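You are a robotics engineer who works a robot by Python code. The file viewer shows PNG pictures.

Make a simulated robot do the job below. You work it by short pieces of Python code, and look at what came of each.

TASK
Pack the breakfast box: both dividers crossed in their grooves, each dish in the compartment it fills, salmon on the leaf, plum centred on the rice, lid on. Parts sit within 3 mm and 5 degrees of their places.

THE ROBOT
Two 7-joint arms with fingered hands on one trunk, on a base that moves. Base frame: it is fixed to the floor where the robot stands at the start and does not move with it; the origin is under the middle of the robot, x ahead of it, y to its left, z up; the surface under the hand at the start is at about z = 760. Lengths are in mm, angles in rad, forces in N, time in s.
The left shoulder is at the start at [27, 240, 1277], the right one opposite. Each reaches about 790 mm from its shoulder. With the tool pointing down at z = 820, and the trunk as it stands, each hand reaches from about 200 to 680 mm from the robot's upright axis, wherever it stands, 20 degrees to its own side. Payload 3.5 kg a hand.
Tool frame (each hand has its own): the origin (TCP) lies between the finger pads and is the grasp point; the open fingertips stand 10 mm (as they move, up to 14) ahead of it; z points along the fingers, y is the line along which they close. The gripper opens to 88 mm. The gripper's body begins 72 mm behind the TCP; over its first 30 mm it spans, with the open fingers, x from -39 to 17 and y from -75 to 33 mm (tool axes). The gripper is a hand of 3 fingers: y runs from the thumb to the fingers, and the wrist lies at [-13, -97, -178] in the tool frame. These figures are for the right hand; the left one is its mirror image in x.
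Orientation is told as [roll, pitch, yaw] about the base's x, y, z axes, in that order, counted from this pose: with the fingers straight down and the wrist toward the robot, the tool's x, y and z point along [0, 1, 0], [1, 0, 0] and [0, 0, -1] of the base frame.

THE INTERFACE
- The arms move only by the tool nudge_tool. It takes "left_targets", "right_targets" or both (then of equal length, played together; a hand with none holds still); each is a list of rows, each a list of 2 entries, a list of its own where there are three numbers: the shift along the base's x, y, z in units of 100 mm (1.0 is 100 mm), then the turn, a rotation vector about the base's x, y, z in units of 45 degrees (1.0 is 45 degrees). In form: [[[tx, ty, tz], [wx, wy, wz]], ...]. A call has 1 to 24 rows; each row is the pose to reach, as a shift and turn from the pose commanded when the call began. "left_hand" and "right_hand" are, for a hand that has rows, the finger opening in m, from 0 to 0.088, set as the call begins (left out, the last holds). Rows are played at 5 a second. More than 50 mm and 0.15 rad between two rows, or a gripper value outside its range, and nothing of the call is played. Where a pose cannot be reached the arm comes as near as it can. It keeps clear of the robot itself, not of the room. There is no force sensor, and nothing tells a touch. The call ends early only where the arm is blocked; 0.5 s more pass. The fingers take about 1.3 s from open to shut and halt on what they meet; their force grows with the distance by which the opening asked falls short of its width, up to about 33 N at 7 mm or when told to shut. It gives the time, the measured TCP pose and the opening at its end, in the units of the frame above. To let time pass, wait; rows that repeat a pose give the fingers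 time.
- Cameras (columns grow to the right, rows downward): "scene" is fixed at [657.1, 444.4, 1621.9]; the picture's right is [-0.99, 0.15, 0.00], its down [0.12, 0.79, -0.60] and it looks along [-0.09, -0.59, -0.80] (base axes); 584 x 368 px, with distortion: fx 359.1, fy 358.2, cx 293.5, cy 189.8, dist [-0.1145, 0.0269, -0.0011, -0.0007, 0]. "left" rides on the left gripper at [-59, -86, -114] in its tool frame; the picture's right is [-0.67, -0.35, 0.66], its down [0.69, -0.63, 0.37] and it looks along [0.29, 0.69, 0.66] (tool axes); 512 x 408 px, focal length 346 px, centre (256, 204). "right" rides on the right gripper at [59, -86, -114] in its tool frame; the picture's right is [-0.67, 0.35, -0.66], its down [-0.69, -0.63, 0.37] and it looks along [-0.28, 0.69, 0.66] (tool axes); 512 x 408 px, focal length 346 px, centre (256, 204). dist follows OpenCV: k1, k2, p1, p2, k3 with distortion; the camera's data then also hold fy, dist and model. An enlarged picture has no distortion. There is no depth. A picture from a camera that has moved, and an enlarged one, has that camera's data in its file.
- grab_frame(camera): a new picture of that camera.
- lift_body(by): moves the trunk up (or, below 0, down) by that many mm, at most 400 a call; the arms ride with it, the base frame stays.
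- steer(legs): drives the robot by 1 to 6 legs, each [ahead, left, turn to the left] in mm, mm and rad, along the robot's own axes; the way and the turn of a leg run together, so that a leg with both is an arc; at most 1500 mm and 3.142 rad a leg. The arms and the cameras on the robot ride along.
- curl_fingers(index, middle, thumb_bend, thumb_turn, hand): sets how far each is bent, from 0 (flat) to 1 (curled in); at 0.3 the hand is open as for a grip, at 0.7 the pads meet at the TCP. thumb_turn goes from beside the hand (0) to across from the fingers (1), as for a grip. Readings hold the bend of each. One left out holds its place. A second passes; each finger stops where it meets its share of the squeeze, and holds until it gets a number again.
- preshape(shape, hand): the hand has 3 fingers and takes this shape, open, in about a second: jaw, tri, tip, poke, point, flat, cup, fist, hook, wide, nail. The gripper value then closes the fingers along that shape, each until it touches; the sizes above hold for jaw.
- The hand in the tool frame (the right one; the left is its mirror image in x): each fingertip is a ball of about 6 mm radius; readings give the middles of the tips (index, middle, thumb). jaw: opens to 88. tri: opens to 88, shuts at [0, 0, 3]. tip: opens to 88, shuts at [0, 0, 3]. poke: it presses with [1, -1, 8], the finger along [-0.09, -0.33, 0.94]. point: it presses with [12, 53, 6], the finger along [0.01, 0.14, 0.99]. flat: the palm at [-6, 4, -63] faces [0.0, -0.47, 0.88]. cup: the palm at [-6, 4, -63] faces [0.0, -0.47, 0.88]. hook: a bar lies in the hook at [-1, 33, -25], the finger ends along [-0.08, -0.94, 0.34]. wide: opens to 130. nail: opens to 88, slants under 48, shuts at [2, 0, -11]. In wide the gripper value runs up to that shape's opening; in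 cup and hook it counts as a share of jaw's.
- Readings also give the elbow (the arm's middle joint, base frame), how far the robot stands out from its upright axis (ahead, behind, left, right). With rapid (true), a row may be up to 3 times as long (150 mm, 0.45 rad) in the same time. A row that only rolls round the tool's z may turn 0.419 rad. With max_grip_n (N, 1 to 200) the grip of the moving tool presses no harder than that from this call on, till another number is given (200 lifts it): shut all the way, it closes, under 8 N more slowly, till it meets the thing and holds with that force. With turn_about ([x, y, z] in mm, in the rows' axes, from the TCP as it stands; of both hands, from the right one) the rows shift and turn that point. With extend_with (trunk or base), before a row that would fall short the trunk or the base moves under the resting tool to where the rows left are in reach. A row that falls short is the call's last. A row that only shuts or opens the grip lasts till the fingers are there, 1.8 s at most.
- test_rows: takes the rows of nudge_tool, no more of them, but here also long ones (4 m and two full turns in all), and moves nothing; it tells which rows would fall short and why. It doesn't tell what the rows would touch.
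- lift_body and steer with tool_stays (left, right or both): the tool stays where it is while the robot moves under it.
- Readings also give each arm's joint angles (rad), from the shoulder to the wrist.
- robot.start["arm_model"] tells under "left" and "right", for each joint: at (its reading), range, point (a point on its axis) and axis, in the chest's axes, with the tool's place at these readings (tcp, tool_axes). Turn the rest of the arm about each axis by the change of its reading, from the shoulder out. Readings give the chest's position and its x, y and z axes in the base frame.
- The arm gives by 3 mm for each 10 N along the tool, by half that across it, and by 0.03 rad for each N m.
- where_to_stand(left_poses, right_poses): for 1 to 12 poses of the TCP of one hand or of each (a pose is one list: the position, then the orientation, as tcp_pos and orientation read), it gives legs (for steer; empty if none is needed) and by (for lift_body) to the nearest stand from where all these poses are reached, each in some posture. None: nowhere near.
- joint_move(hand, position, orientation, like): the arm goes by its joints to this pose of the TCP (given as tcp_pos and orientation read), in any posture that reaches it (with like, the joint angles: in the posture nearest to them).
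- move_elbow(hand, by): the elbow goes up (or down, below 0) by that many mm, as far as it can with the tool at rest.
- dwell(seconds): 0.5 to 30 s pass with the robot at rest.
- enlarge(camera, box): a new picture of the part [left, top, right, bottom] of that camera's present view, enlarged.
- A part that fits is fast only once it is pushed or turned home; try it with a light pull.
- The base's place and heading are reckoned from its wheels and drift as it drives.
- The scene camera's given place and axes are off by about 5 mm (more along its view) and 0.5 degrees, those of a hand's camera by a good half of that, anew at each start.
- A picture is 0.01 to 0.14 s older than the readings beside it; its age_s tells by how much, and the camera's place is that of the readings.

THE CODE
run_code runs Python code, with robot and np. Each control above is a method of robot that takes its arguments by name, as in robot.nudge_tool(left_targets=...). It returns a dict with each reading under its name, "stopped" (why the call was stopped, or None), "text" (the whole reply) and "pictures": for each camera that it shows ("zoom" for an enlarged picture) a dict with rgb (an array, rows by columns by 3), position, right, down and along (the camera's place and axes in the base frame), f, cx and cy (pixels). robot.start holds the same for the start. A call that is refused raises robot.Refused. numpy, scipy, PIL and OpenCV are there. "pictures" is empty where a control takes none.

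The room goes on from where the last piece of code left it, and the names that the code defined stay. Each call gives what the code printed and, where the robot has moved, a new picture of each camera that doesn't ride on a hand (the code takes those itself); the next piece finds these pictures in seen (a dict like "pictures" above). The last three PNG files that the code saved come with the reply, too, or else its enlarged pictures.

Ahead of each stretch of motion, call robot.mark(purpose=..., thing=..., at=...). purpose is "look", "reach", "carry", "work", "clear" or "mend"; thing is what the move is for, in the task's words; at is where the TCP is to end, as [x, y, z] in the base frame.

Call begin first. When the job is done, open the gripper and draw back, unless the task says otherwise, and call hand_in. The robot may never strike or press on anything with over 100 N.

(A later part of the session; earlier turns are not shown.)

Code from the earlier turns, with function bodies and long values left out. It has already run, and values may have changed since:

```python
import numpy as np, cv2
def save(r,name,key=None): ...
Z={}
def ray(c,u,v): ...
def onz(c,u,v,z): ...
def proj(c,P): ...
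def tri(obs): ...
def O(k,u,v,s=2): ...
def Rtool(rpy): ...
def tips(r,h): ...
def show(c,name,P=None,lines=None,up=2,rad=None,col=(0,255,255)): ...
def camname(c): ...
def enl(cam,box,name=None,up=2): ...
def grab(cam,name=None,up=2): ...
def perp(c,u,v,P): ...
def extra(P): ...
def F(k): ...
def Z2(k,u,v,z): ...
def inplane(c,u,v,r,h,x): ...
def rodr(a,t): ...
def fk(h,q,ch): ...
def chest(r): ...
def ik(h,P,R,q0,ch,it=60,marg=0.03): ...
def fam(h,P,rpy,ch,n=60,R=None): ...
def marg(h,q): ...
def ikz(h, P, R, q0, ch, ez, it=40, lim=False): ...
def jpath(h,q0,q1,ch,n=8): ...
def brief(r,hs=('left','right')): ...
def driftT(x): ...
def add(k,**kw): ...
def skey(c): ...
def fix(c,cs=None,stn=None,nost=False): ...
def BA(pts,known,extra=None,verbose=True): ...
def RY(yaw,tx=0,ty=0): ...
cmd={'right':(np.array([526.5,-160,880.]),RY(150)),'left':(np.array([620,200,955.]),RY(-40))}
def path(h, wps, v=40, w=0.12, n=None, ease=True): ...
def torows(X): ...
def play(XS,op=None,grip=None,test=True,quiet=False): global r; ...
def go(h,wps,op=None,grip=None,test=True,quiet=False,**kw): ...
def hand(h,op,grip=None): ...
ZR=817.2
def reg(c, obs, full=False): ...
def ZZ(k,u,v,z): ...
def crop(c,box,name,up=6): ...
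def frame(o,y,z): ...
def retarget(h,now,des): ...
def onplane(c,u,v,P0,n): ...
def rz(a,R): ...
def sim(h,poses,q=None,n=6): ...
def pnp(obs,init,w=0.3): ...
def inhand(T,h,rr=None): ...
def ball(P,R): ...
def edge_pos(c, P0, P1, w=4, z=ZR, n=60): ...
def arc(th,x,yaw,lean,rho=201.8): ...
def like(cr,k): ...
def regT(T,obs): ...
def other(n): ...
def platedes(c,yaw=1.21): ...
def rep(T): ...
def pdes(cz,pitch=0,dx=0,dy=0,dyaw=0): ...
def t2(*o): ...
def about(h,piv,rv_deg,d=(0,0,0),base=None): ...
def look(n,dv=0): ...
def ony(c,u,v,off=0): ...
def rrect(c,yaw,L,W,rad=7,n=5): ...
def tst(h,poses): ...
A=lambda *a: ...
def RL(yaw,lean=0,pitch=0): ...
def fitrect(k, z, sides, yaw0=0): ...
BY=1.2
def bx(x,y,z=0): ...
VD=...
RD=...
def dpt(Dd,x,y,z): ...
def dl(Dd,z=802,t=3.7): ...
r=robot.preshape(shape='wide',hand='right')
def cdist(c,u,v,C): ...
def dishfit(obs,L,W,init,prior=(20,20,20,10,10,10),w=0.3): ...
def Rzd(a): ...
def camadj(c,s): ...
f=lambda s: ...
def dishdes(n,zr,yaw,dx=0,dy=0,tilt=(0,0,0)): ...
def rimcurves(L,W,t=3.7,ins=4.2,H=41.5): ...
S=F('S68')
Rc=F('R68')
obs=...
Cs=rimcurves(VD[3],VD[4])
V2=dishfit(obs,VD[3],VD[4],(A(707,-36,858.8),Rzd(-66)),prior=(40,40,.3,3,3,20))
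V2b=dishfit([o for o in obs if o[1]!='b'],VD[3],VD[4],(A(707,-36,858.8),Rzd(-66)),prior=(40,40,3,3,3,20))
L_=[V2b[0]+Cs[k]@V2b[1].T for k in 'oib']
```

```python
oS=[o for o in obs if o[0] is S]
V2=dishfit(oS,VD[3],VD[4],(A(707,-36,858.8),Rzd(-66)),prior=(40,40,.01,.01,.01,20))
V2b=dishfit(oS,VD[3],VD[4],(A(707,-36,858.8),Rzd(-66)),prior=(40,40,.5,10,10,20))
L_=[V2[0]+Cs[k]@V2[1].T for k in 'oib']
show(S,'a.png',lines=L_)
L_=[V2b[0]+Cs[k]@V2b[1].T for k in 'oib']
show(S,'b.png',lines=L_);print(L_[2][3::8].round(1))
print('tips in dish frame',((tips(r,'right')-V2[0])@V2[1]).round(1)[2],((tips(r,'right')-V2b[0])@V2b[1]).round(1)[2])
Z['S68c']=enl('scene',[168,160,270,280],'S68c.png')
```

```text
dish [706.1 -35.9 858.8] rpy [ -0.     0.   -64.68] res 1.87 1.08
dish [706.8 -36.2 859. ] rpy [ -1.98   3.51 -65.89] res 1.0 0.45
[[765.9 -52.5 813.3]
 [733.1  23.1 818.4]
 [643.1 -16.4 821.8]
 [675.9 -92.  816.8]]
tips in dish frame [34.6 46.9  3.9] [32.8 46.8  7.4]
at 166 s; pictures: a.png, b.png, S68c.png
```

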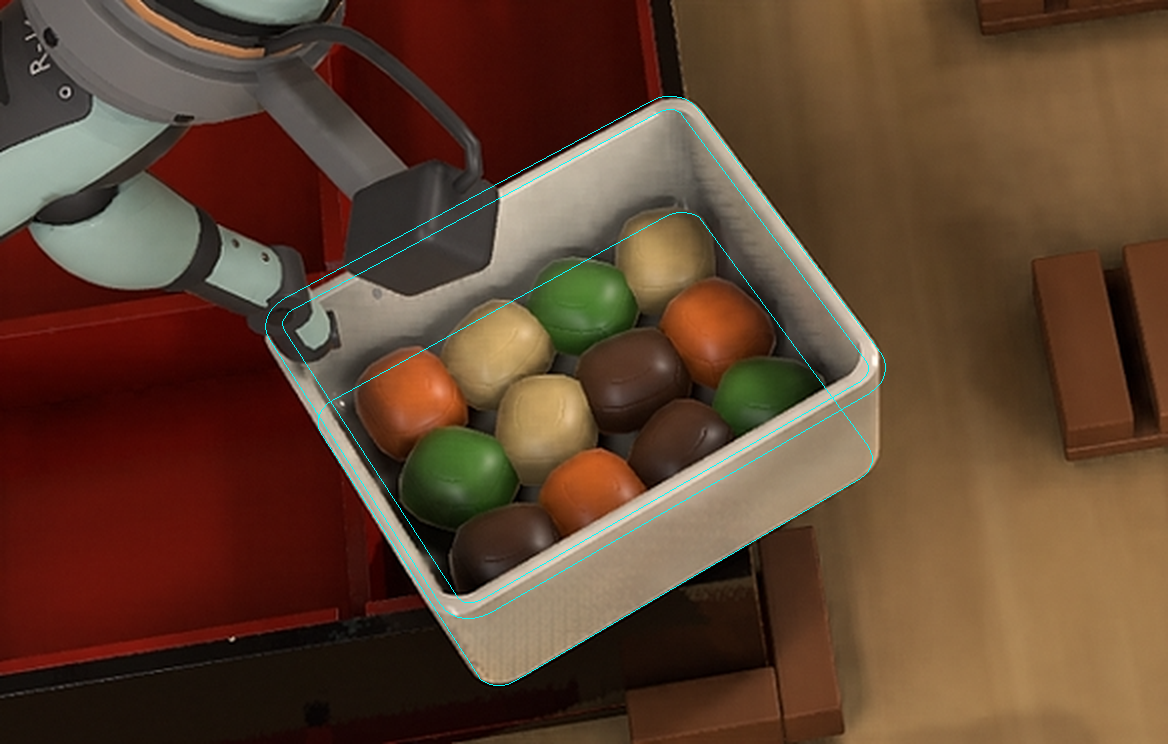

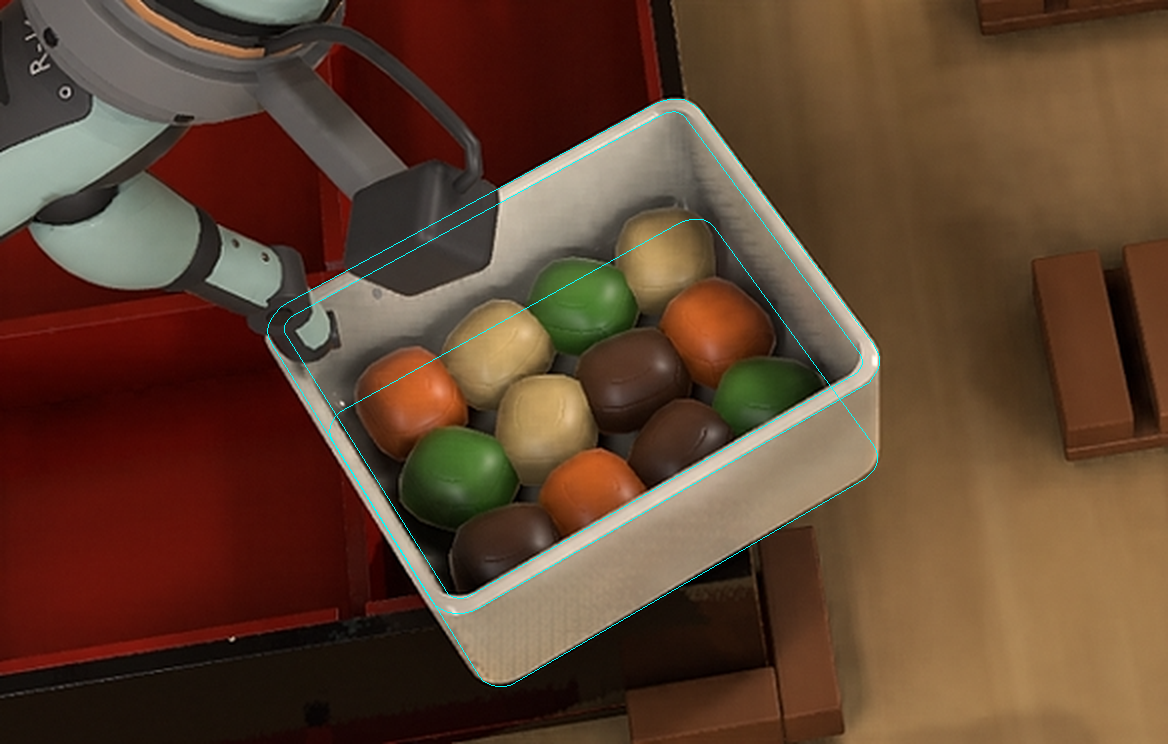

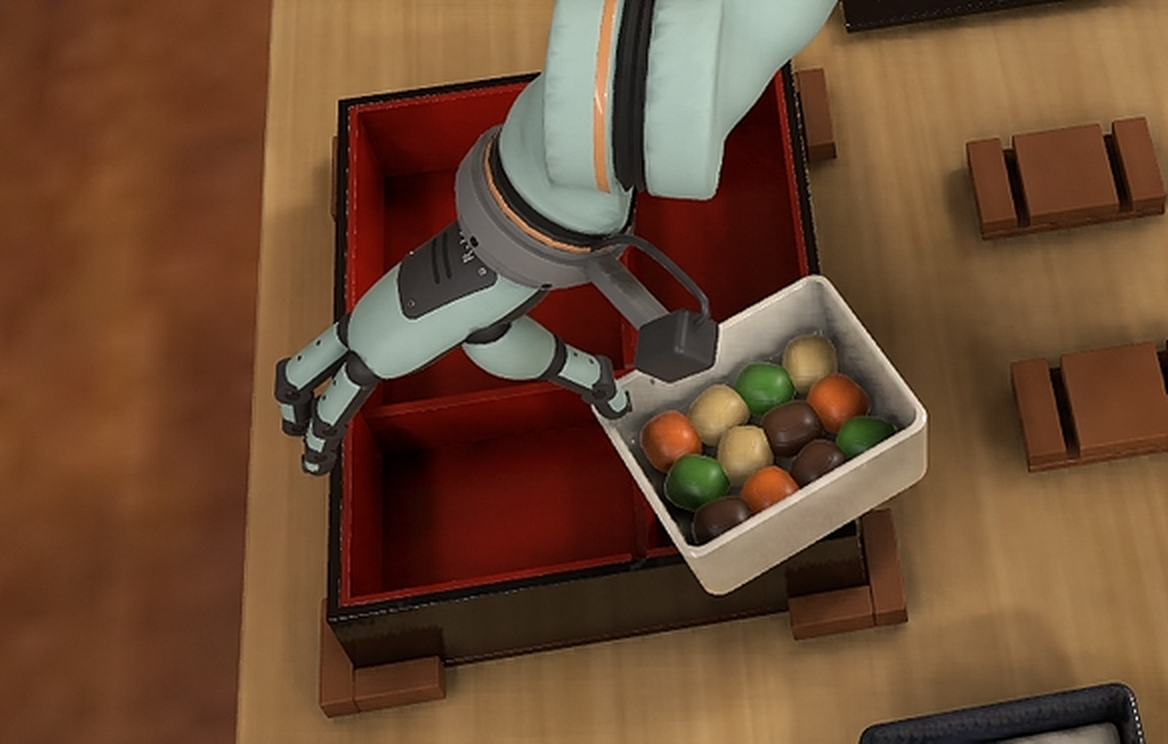

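```python
robot.mark(purpose='mend',thing='vegetable dish',at=[706,-35,849])
P0,R0=cmd['right']
go('right',[(P0+[-1,0,7],R0,2.5),(P0+[-12,2,20],RY(4),12),(A(705.5,-34.5,876),RY(24.7),30)],op=129)
Z['S69']=enl('scene',[195,190,295,262],'S69.png');Z['R69']=grab('right','R69.png')
```

```text
t 168.1 stopped None ["right joints allow a turn about the tool's z of: [1.571, -1.745]"]
right [704.8, -35.1, 876.1] [-0.2 -0.1 24.9] open 129.4 q [1.272, 0.497, -1.049, 1.6, 1.143, -1.487, 1.311] elbow [505.9, -350.5, 1034.2] tips [[4.4, 69.4, -13.0], [-8.6, 70.7, -11.6], [-0.3, -71.2, -13.2]]
chest [171.7, -59.2, 1134.2] [0.9872, 0.0005, -0.1594] [149.3, -59.4, -0.001]
right cmd [705.5 -34.5 876. ] err [-0.7 -0.6  0.1] [-0.11 -0.18  0.22]
at 168 s; pictures: scene, S69.png, R69.png
```

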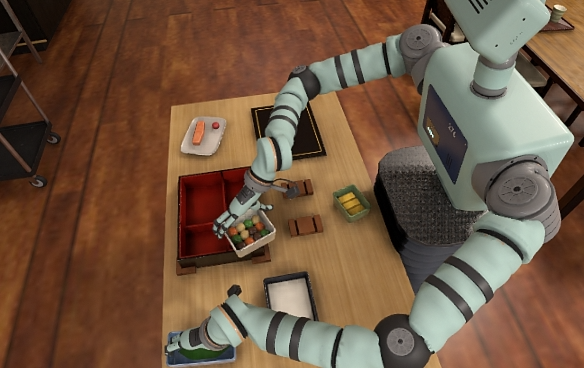

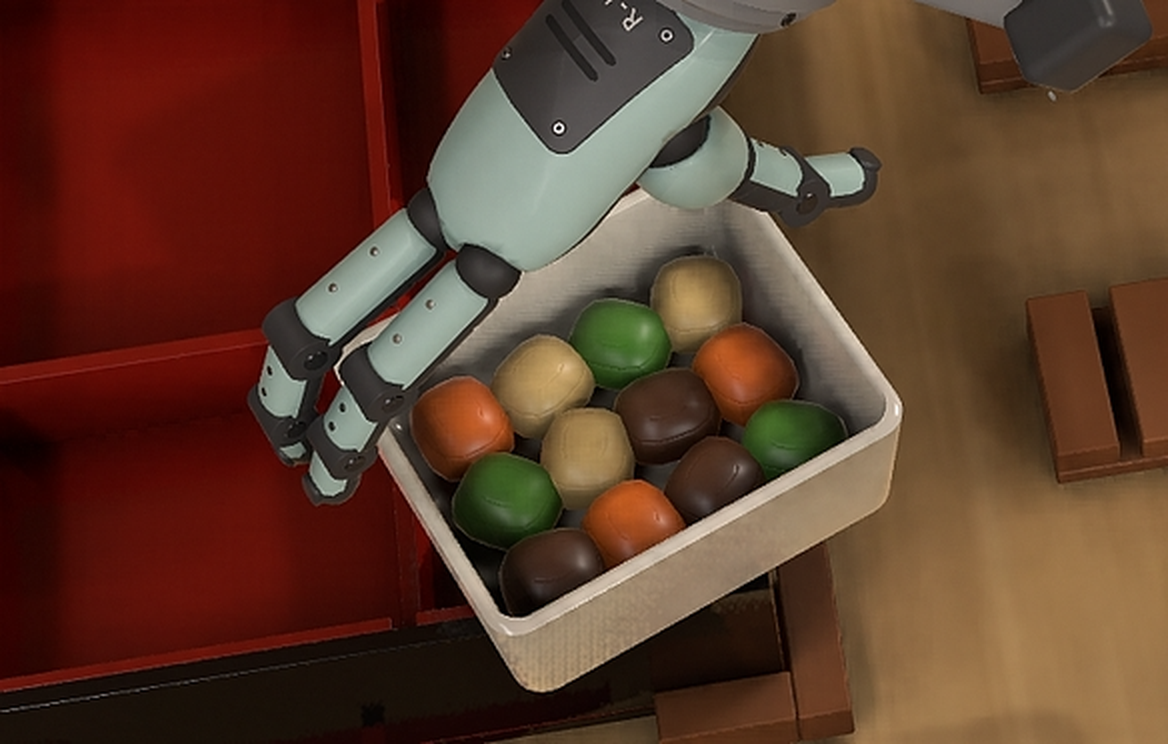

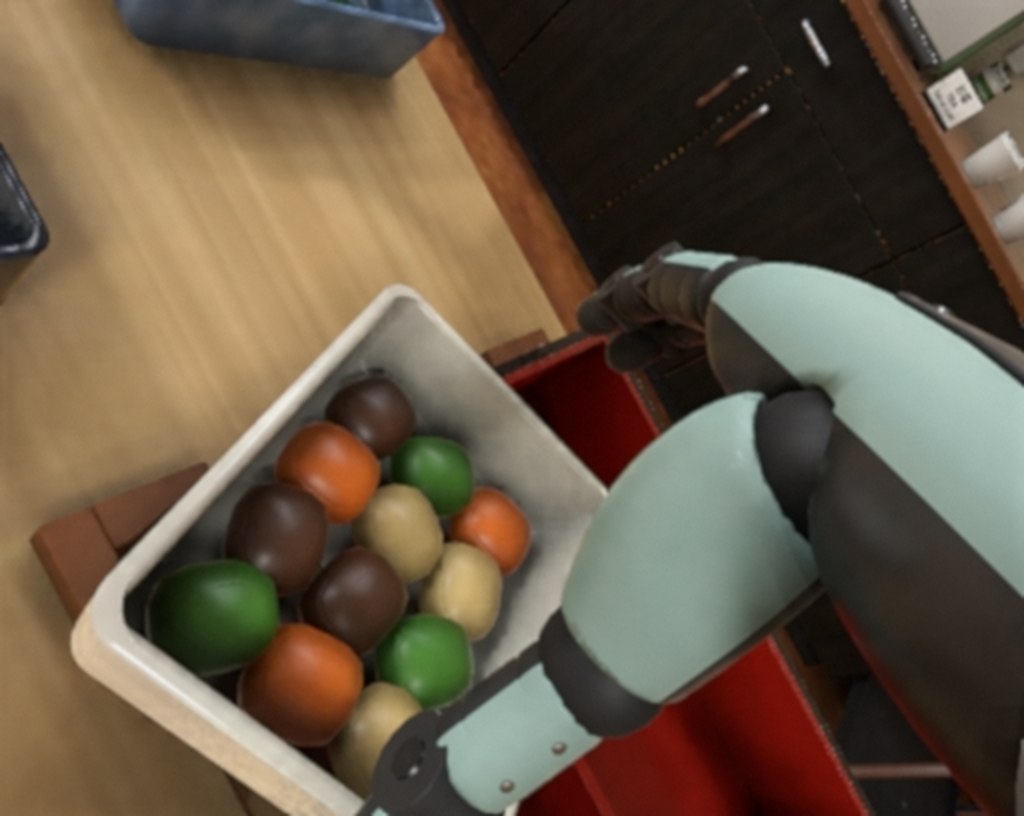

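```python
S=F('S69');Rc=F('R69')
obs=[(S,'o',[(565,229),(635,190),(350,347),(780,225),(895,392),(888,432),(525,633),(385,460),(492,622)]),(S,'i',[(522,617),(872,424),(775,235),(883,395),(503,612),(400,452)]),(S,'b',[(560,686),(880,511),(520,680)]),
(Rc,'o',[(382,293),(100,585),(418,293),(605,485),(105,660),(330,812)]),(Rc,'i',[(388,308),(128,598),(137,642),(358,795)])]
V2=dishfit(obs,VD[3],VD[4],(A(707,-36,858.8),Rzd(-66)),prior=(40,40,20,10,10,20))
V2f=dishfit([o for o in obs if o[0] is S],VD[3],VD[4],(A(707,-36,858.8),Rzd(-66)),prior=(40,40,.01,.01,.01,20))
L_=[V2[0]+Cs[k]@V2[1].T for k in 'oib']
show(S,'a.png',lines=L_,P=tips(r,'right'),rad=6);show(Rc,'b.png',lines=L_,P=tips(r,'right'),rad=6)
```

```text
dish [702.9 -32.  861. ] rpy [ -0.36  -0.23 -65.71] res 1.84 0.85
dish [703.7 -33.7 858.8] rpy [ -0.     0.   -65.98] res 1.96 0.82
at 168 s; pictures: a.png, b.png
```

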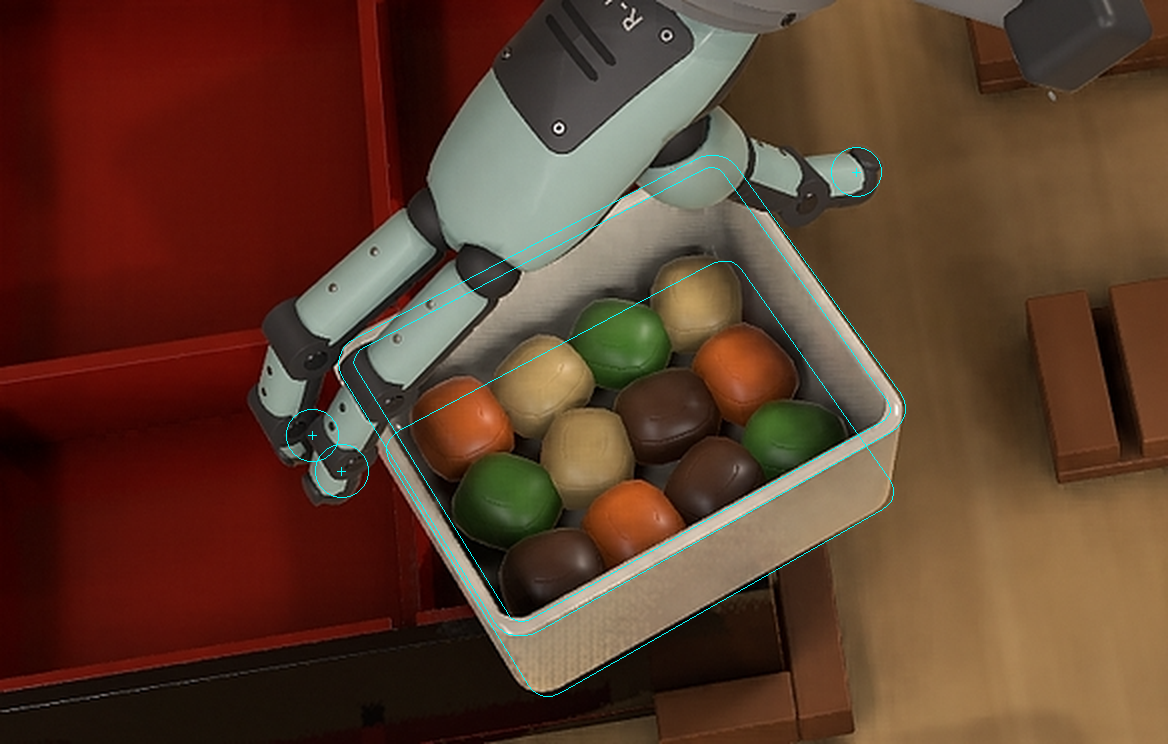

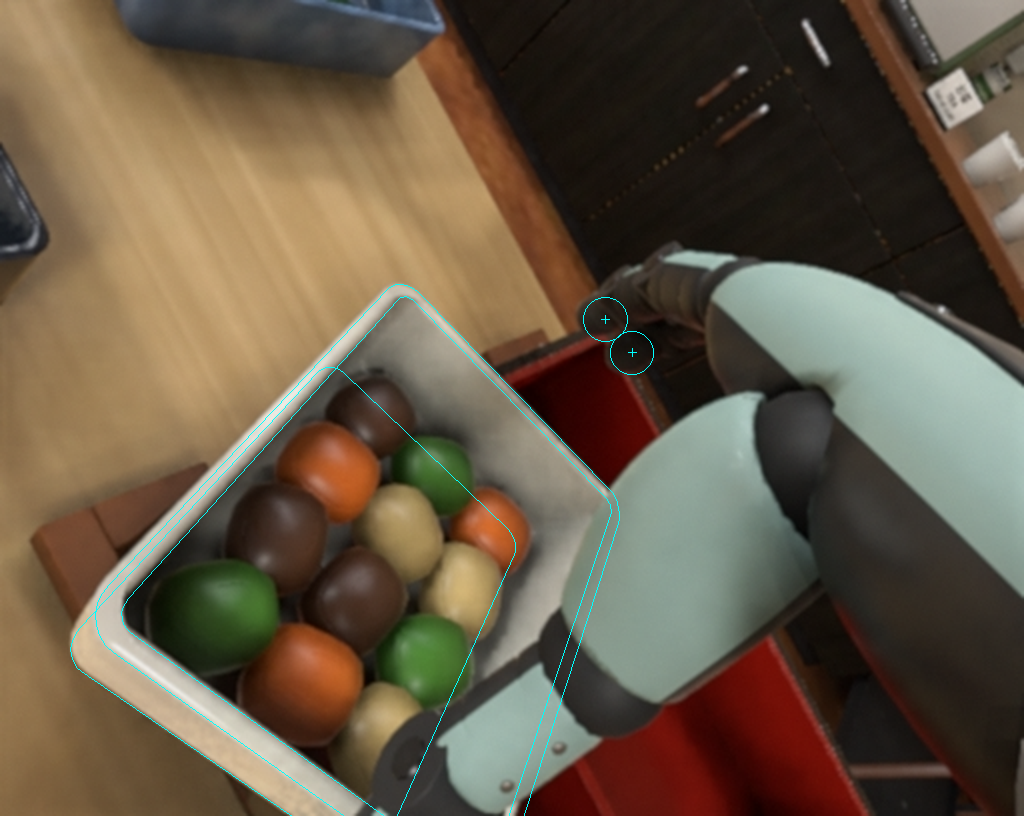

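```python
def close(h,op,grip,wait=3): return play({h:np.zeros((wait,6))},{h:op},grip,False)
Pg=A(702.8,-32.5,849.4)
go('right',[(Pg,RY(24.2),9)],quiet=True);brief(r,['right'])
close('right',96,18,6);print(tips(r,'right'))
robot.mark(purpose='carry',thing='vegetable dish',at=[823,-49,815])
go('right',[(Pg+[0,0,9],RY(24.2),4)]);print(tips(r,'right'))
Z['S70']=enl('scene',[195,190,295,262],'S70.png');Z['R70']=grab('right','R70.png')
```

```text
t 169.1 stopped None ["right joints allow a turn about the tool's z of: [1.571, -1.745]"]
right [702.6, -33.6, 851.6] [-0.1  0.1 24.3] open 129.4 q [1.234, 0.473, -1.072, 1.576, 1.08, -1.45, 1.314] elbow [499.8, -348.4, 1018.3] tips [[4.4, 69.4, -13.0], [-8.6, 70.7, -11.6], [-0.3, -71.2, -13.2]]
chest [171.7, -59.1, 1134.2] [0.9872, 0.0004, -0.1594] [149.2, -59.4, -0.001]
t 171.2 stopped None ["right joints allow a turn about the tool's z of: [1.571, -1.745]"]
right [703.0, -33.6, 852.0] [ 0.1  0.1 24.2] open 109.8 q [1.234, 0.473, -1.072, 1.578, 1.079, -1.45, 1.316] elbow [499.8, -348.4, 1018.3] tips [[5.5, 61.6, -3.8], [-8.2, 58.8, -3.1], [-0.1, -62.6, -5.1]]
chest [171.7, -58.8, 1134.2] [0.9872, 0.0004, -0.1594] [149.3, -59.4, -0.001]
right cmd [702.8 -32.5 849.4] err [ 0.2 -1.1  2.6] [ 0.03  0.08 -0.02]
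[[756.9482093   -3.35394316 855.74389621]
 [760.00423517 -16.99855118 855.03299692]
 [645.93952672 -59.33385    857.16249489]]
t 172.4 stopped None ["right joints allow a turn about the tool's z of: [1.396, -1.745]"]
right [702.8, -32.5, 858.0] [ 0.   0.1 24.1] open 109.1 q [1.258, 0.485, -1.084, 1.587, 1.105, -1.454, 1.328] elbow [502.3, -348.3, 1029.3] tips [[4.9, 59.1, -3.7], [-9.3, 58.8, -1.8], [-0.2, -61.5, -4.0]]
chest [171.5, -59.3, 1134.0] [0.9872, 0.0004, -0.1597] [149.2, -59.4, -0.001]
right cmd [702.8 -32.5 858.4] err [ 0.   0.  -0.4] [-0.02  0.05 -0.08]
[[754.74028134  -3.87377017 861.64089816]
 [760.26790457 -16.95721486 859.74119911]
 [646.75554897 -57.81429917 862.06149799]]
at 172 s; pictures: scene, S70.png, R70.png
```

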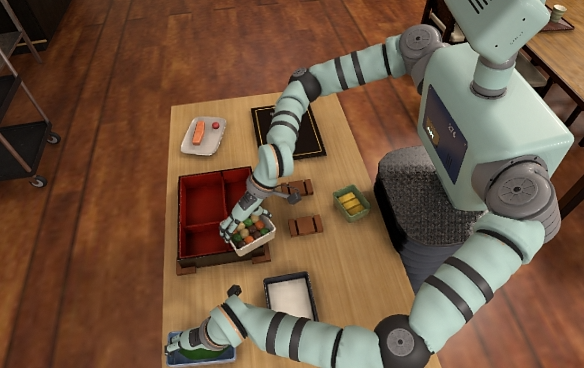

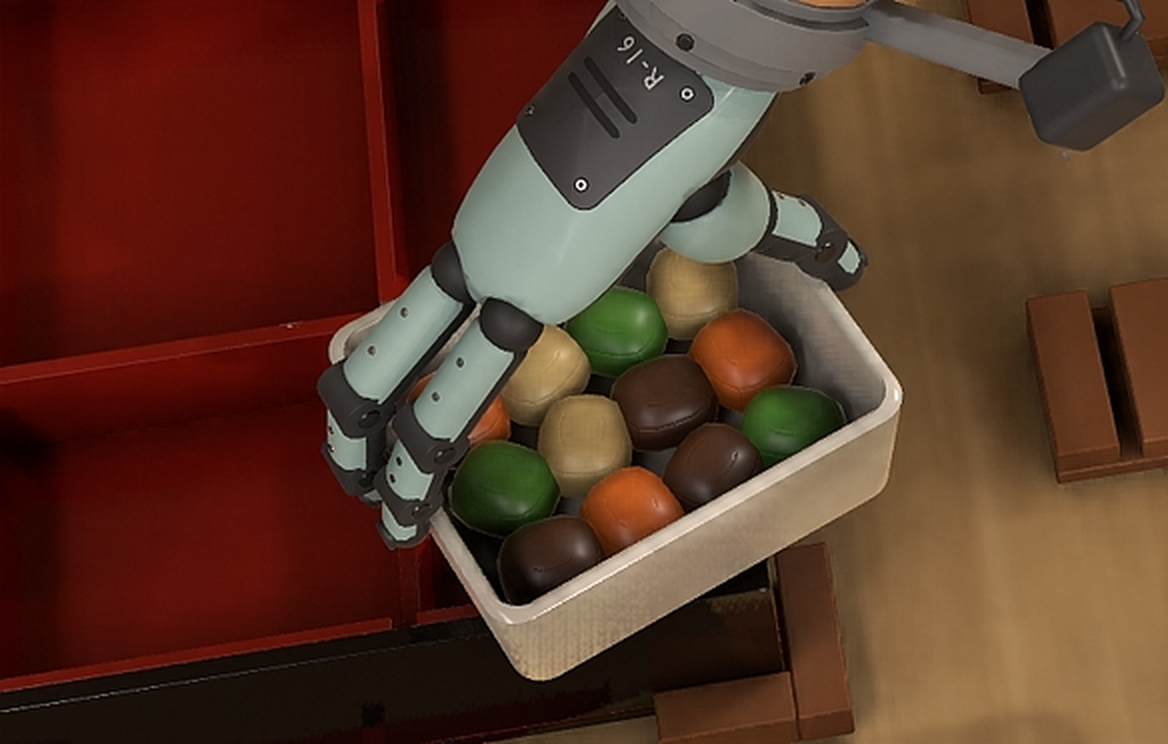

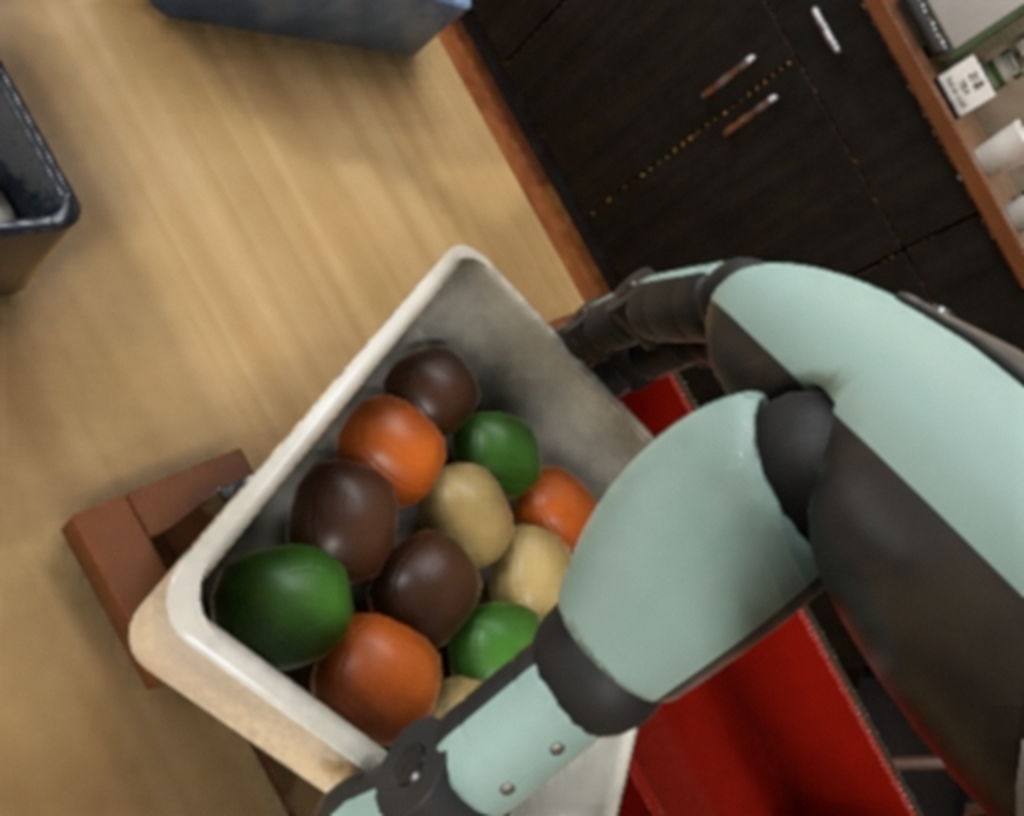

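```python
S=F('S70');Rc=F('R70')
obs=[(S,'o',[(345,326),(378,308),(835,292),(897,380),(888,420),(525,623),(432,530),(490,612)]),(S,'i',[(522,604),(870,412),(825,295),(883,385),(500,600),(445,518)]),(S,'b',[(560,675),(878,497),(518,670)]),
(Rc,'o',[(447,253),(176,563),(482,255),(650,433),(185,637),(355,768)]),(Rc,'i',[(452,270),(206,580),(215,622),(385,745)])]
V3=dishfit(obs,VD[3],VD[4],(A(704,-33,866),Rzd(-66)),prior=(40,40,20,10,10,20))
print('tips in dish frame',((tips(r,'right')-V3[0])@V3[1]).round(1))
H=retarget('right',V3,dishdes('veg',864,BY-90));print(H[0])
P0,R0=cmd['right']
go('right',[(P0+[12,-2,7],RY(22),8),(H[0]+[-20,2,6],RY(5),18),(H[0],H[1],10)],w=0.07);print(tips(r,'right'))
Z['S71']=enl('scene',[165,190,265,262],'S71.png');Z['R71']=grab('right','R71.png')
```

```text
dish [703.1 -31.8 867.9] rpy [ -0.57  -0.98 -65.78] res 1.5 0.66
tips in dish frame [[ -4.4  58.6  -5.6]
 [  9.8  58.3  -7.7]
 [  0.5 -62.   -6.4]]
[822.71059816 -49.31990246 854.51072407]
t 174.8 stopped None ["right joints allow a turn about the tool's z of: [0.524, -1.047]"]
right [822.2, -48.4, 855.1] [ 0.8 -0.5  1. ] open 108.5 q [1.405, 0.251, -1.033, 0.913, 1.016, -1.335, 1.358] elbow [518.8, -267.4, 1047.7] tips [[4.9, 59.1, -3.7], [-9.3, 58.8, -1.8], [0.7, -61.2, -3.6]]
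chest [171.7, -59.2, 1134.0] [0.9871, 0.0004, -0.1598] [149.2, -59.4, -0.001]
right cmd [822.7 -49.3 854.5] err [-0.5  0.9  0.6] [-0.18  0.11 -0.15]
[[881.17114022 -42.48989788 859.34090954]
 [881.14306677 -56.66470873 857.23996941]
 [760.97131065 -48.85259717 858.21973661]]
at 175 s; pictures: scene, S71.png, R71.png
```

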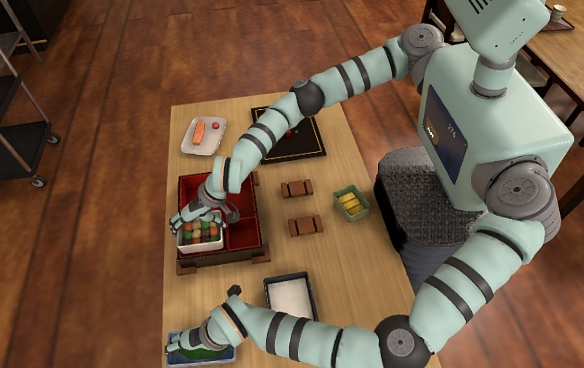

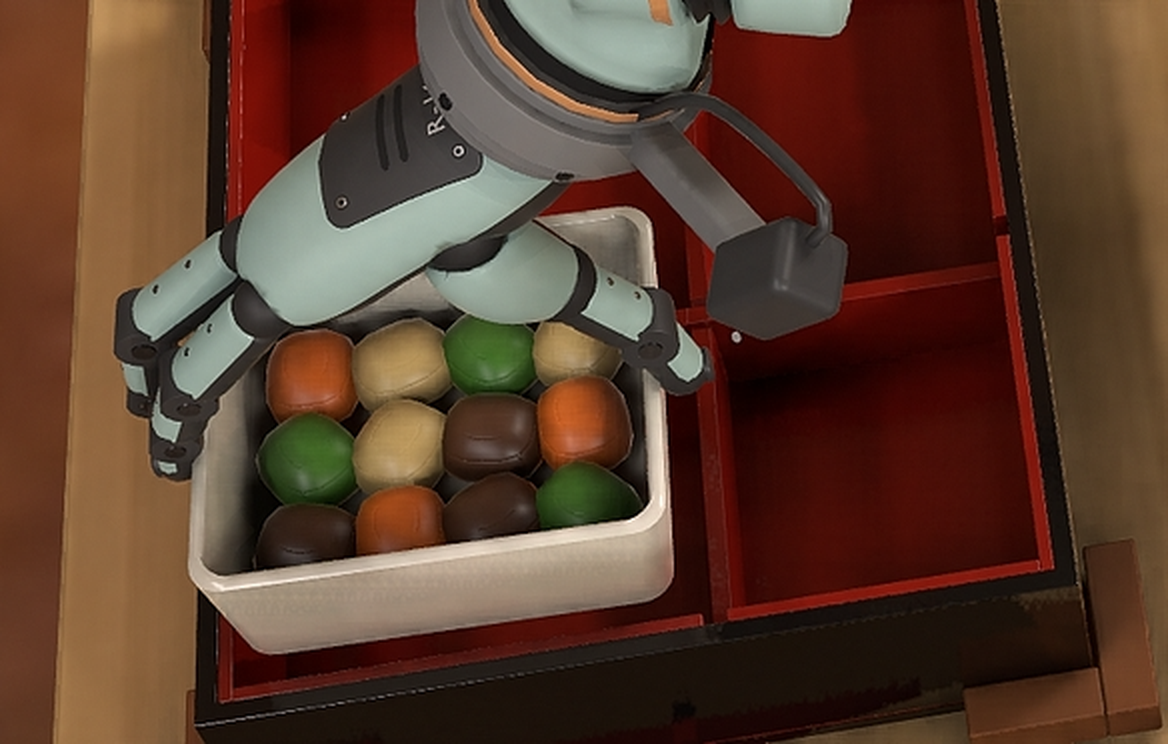

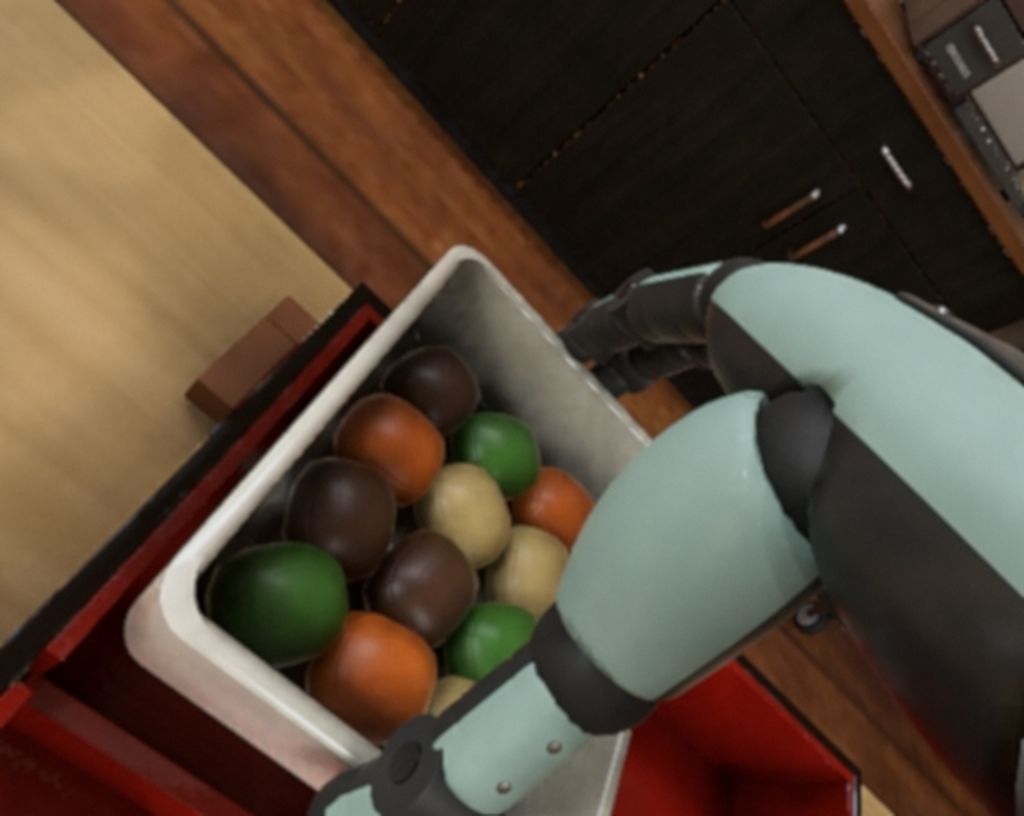

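```python
S=F('S71');Rc=F('R71')
obs=[(S,'o',[(545,216),(620,207),(653,230),(667,490),(635,533),(235,590),(190,550),(192,490)]),(S,'i',[(230,574),(625,519),(650,490),(641,235),(204,545),(208,450)]),(S,'b',[(290,653),(645,601),(673,560)]),
(Rc,'o',[(447,253),(169,563),(482,255),(650,433),(180,637),(348,768)]),(Rc,'i',[(452,270),(199,580),(208,620),(380,745)])]
V4=dishfit(obs,VD[3],VD[4],dishdes('veg',864,BY-90),prior=(40,40,20,10,10,20))
V4s=dishfit([o for o in obs if o[0] is S],VD[3],VD[4],dishdes('veg',864,BY-90),prior=(40,40,1,2,2,20))
for n,(u,v) in dict(inFL=(232,689),inNL=(1038,562),outFL=(195,724),outNL=(1076,585)).items(): print(n,ZZ('S71',u,v,ZR).round(1))
print(ZZ('S71',700,316,798.3))
for n,(u,v) in dict(inFL=(378,323),outFL=(362,284),).items(): print('R',n,ZZ('R71',u,v,ZR).round(1))
L_=[V4[0]+Cs[k]@V4[1].T for k in 'oib'];show(S,'a.png',lines=L_)
```

```text
dish [822.2 -47.7 862.5] rpy [  1.51   0.22 -89.23] res 1.71 0.74
dish [822.1 -46.6 864.9] rpy [  1.34   0.76 -89.41] res 1.05 0.43
inFL [879.3   0.5 817.2]
inNL [683.1  -3.3 817.2]
outFL [887.8   8.5 817.2]
outNL [674.4   4.5 817.2]
[ 765.40265032 -100.81657652  798.3       ]
R inFL [878.3  -1.6 817.2]
R outFL [885.    9.5 817.2]
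at 175 s; pictures: a.png
```

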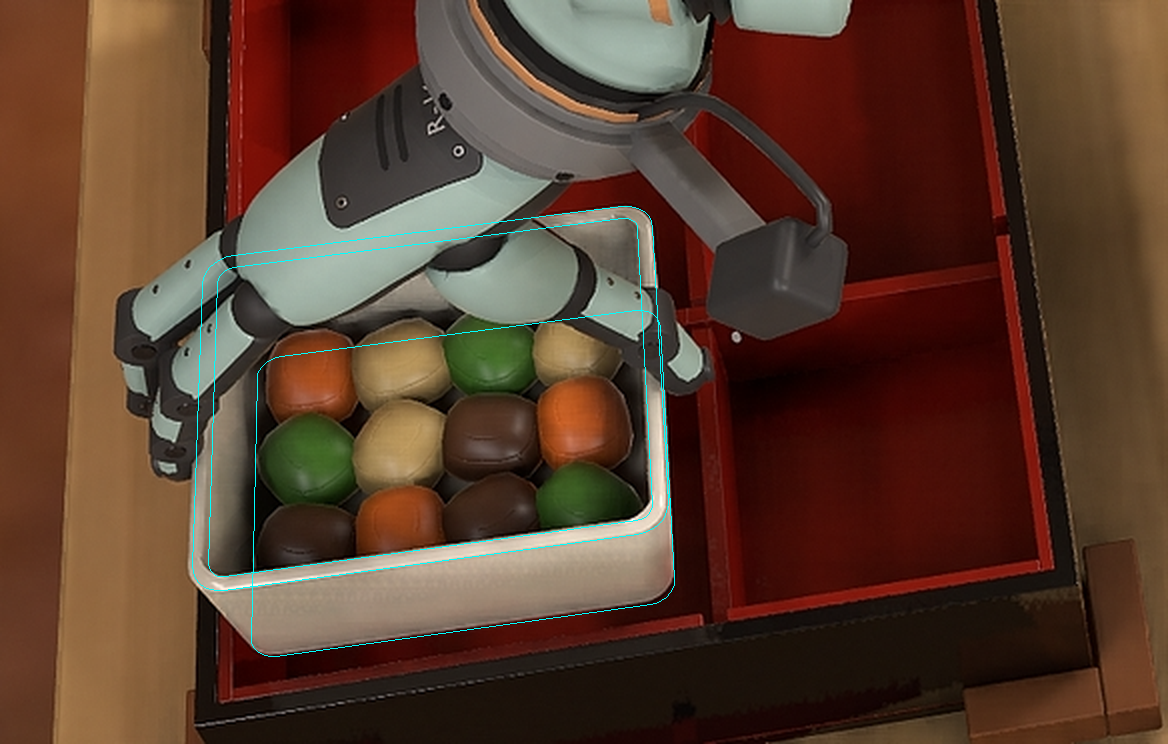

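```python
Vn=(A(822.2,-47.4,863.4),V4[1])
W=[retarget('right',Vn,dishdes('veg',z,BY-90,dx=dx,tilt=(0,-t,0))) for z,dx,t in [(850,-1,1.5),(836,-3,4),(825,-4.8,7)]]
print([w[0].round(1) for w in W])
go('right',[(w[0],w[1],6) for w in W],w=0.04);print(tips(r,'right'))
Z['S72']=enl('scene',[165,195,265,267],'S72.png');Z['R72']=grab('right','R72.png')
```

```text
[array([822.7, -50.9, 841.1]), array([821.1, -50.9, 827.2]), array([819.8, -50.9, 816.2])]
t 176.7 stopped None ["right joints allow a turn about the tool's z of: [0.698, -1.047]"]
right [820.8, -49.1, 816.7] [ 0.7 -6.   1.7] open 108.4 q [1.323, 0.255, -1.094, 0.956, 0.822, -1.211, 1.435] elbow [507.5, -275.4, 1023.8] tips [[5.2, 57.6, -3.6], [-9.5, 56.9, -1.7], [-0.1, -61.9, -3.7]]
chest [171.7, -59.2, 1134.1] [0.9872, 0.0004, -0.1597] [149.3, -59.4, -0.001]
right cmd [819.8 -50.9 816.2] err [1.  1.8 0.5] [0.11 0.1  0.05]
[[877.53515977 -42.29562329 826.32195944]
 [877.48023443 -56.97953222 824.18424993]
 [758.88073381 -51.04061474 813.95254856]]
at 177 s; pictures: scene, S72.png, R72.png
```

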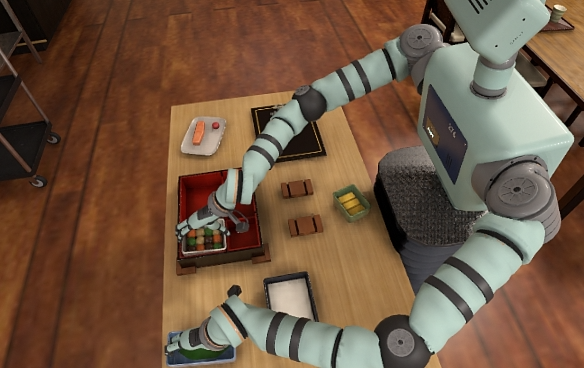

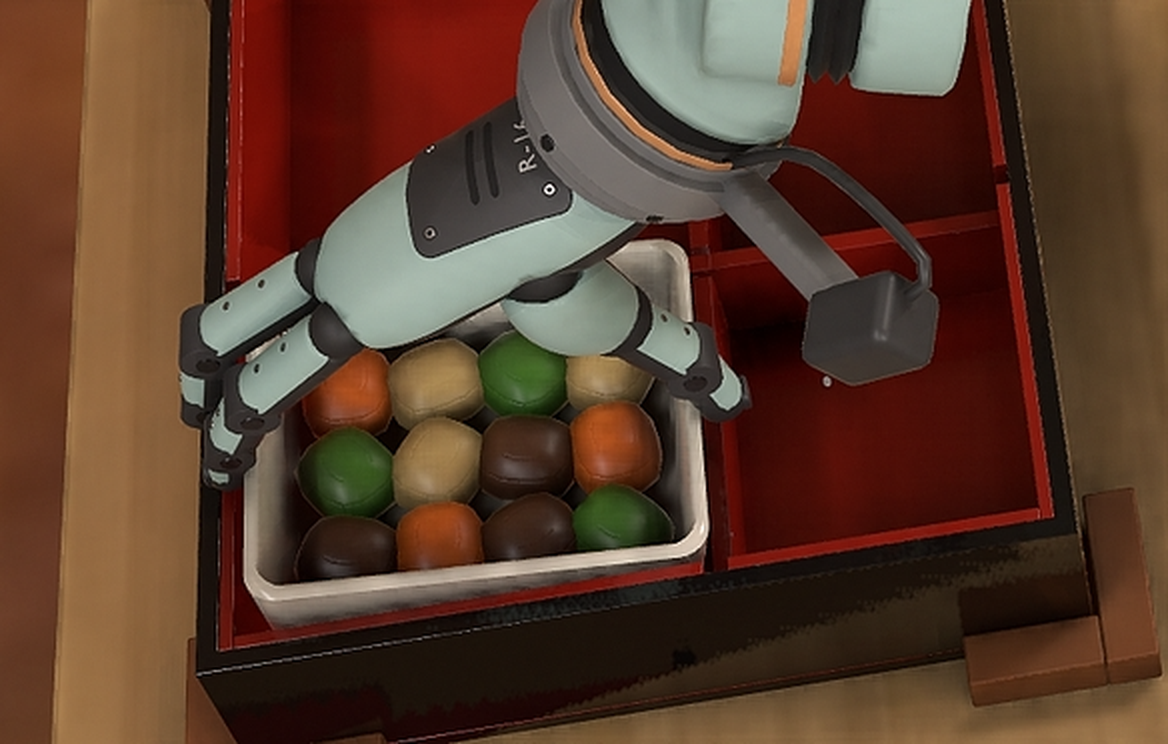

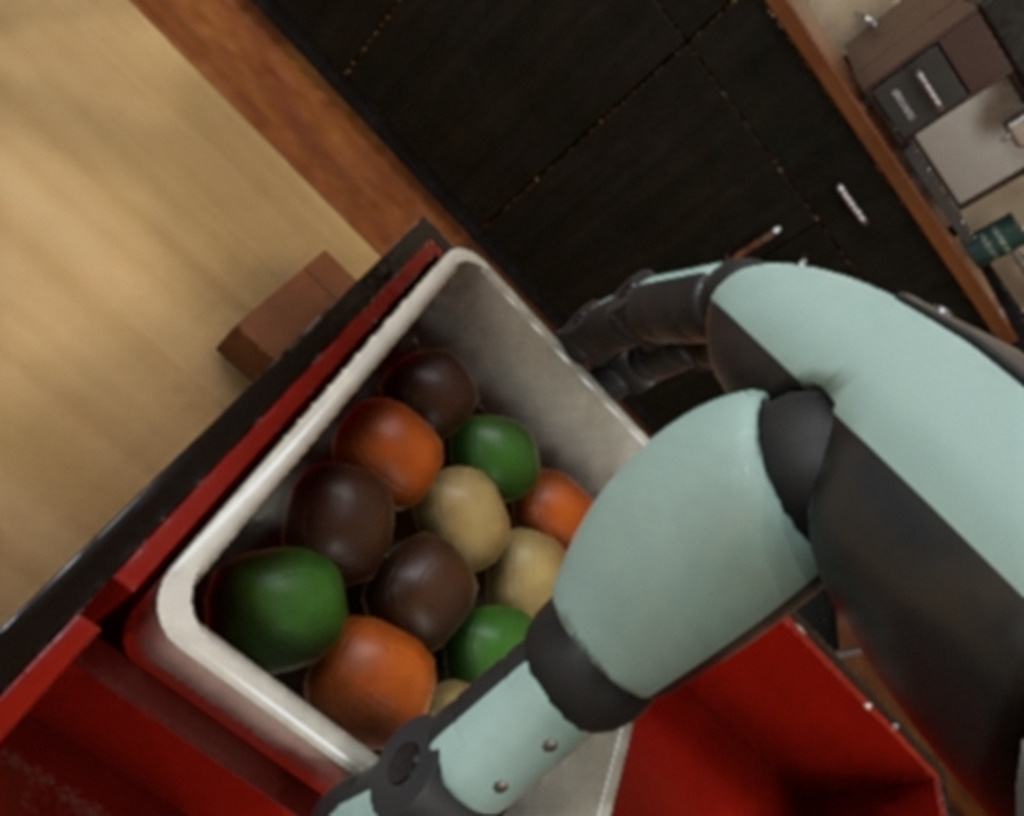

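```python
robot.mark(purpose='clear',thing='vegetable dish',at=[815,-49,850])
close('right',126,18,3)
Z['S73']=enl('scene',[165,195,265,267],'S73.png');Z['R73']=grab('right','R73.png')
Pr=dpt(RD,0,1.2,792);print(Pr)
pl=[(A(812,-49,848),RY(1.4,0,-3),14),(A(690,0,852),RY(1.4),36),(A(630,110,835),RY(1.4),36),(Pr+[0,0,22],RY(1.4),20)]
sim('right',[p[:2] for p in pl]+[(Pr,RY(1.4)),(Pr+[0,-10,40],RY(1.4)),(A(640,40,875),RY(1.3)),(A(826,-180,860),RY(1.2)),(A(822,-180,816),RY(1.2,0,-7))])
tst('right',[p[:2] for p in pl]+[(Pr,RY(1.4)),(Pr+[0,-10,40],RY(1.4)),(A(640,40,875),RY(1.3)),(A(826,-180,860),RY(1.2)),(A(822,-180,816),RY(1.2,0,-7))])
```

```text
t 179.1 stopped None ["right joints allow a turn about the tool's z of: [0.698, -1.047]"]
right [822.2, -51.3, 815.5] [ 0.7 -5.7  1.7] open 124.9 q [1.323, 0.258, -1.093, 0.958, 0.827, -1.213, 1.431] elbow [508.4, -276.6, 1028.6] tips [[5.2, 67.7, -9.7], [-9.7, 69.2, -9.6], [-0.3, -68.7, -10.7]]
chest [171.5, -59.2, 1134.1] [0.9872, 0.0004, -0.1596] [149.3, -59.4, -0.001]
right cmd [819.8 -50.9 816.2] err [ 2.4 -0.4 -0.7] [0.16 0.33 0.11]
[625.62091996 155.8422301  792.        ]
right [812. -49. 848.] q [ 1.36  0.28 -1.05  1.01  0.94 -1.35  1.43] e 0.0 elbow [ 515. -278. 1039.] minz 1027 marg 0.68
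right [690.   0. 852.] q [ 1.25  0.27 -1.06  1.49  1.04 -1.84  1.87] e 0.0 elbow [ 502. -286. 1007.] minz 1007 marg 0.67
right [630. 110. 835.] q [ 1.31 -0.06 -1.14  1.25  0.98 -1.89  2.02] e 0.0 elbow [ 479. -187. 1005.] minz 1003 marg 0.34
right [626. 156. 814.] q [ 1.38 -0.24 -1.18  0.95  0.91 -1.71  1.96] e 0.0 elbow [ 457. -136. 1017.] minz 1006 marg 0.17
right [626. 156. 792.] q [ 1.36 -0.26 -1.22  0.89  0.88 -1.64  1.94] e 0.0 elbow [ 451. -133. 1011.] minz 1011 marg 0.14
right [626. 146. 832.] q [ 1.37 -0.19 -1.15  1.06  0.95 -1.81  1.99] e 0.0 elbow [ 466. -149. 1017.] minz 1012 marg 0.22
right [640.  40. 875.] q [ 1.25  0.15 -1.04  1.57  1.12 -2.1   2.06] e 0.0 elbow [ 495. -253. 1000.] minz 1000 marg 0.56
right [ 826. -180.  860.] q [ 1.24  0.56 -0.9   1.19  1.07 -1.36  1.21] e 0.0 elbow [ 503. -372. 1035.] minz 1004 marg 0.96
right [ 822. -180.  816.] q [ 1.13  0.56 -0.95  1.24  0.81 -1.2   1.3 ] e 0.0 elbow [ 487. -381. 1005.] minz 1005 marg 0.96
right every row is in reach
right fingertips at the last pose, as now bent (base frame): [[888.0, -173.0, 834.0], [890.0, -187.0, 833.0], [752.0, -181.0, 818.0]]
at 179 s; pictures: scene, S73.png, R73.png
```

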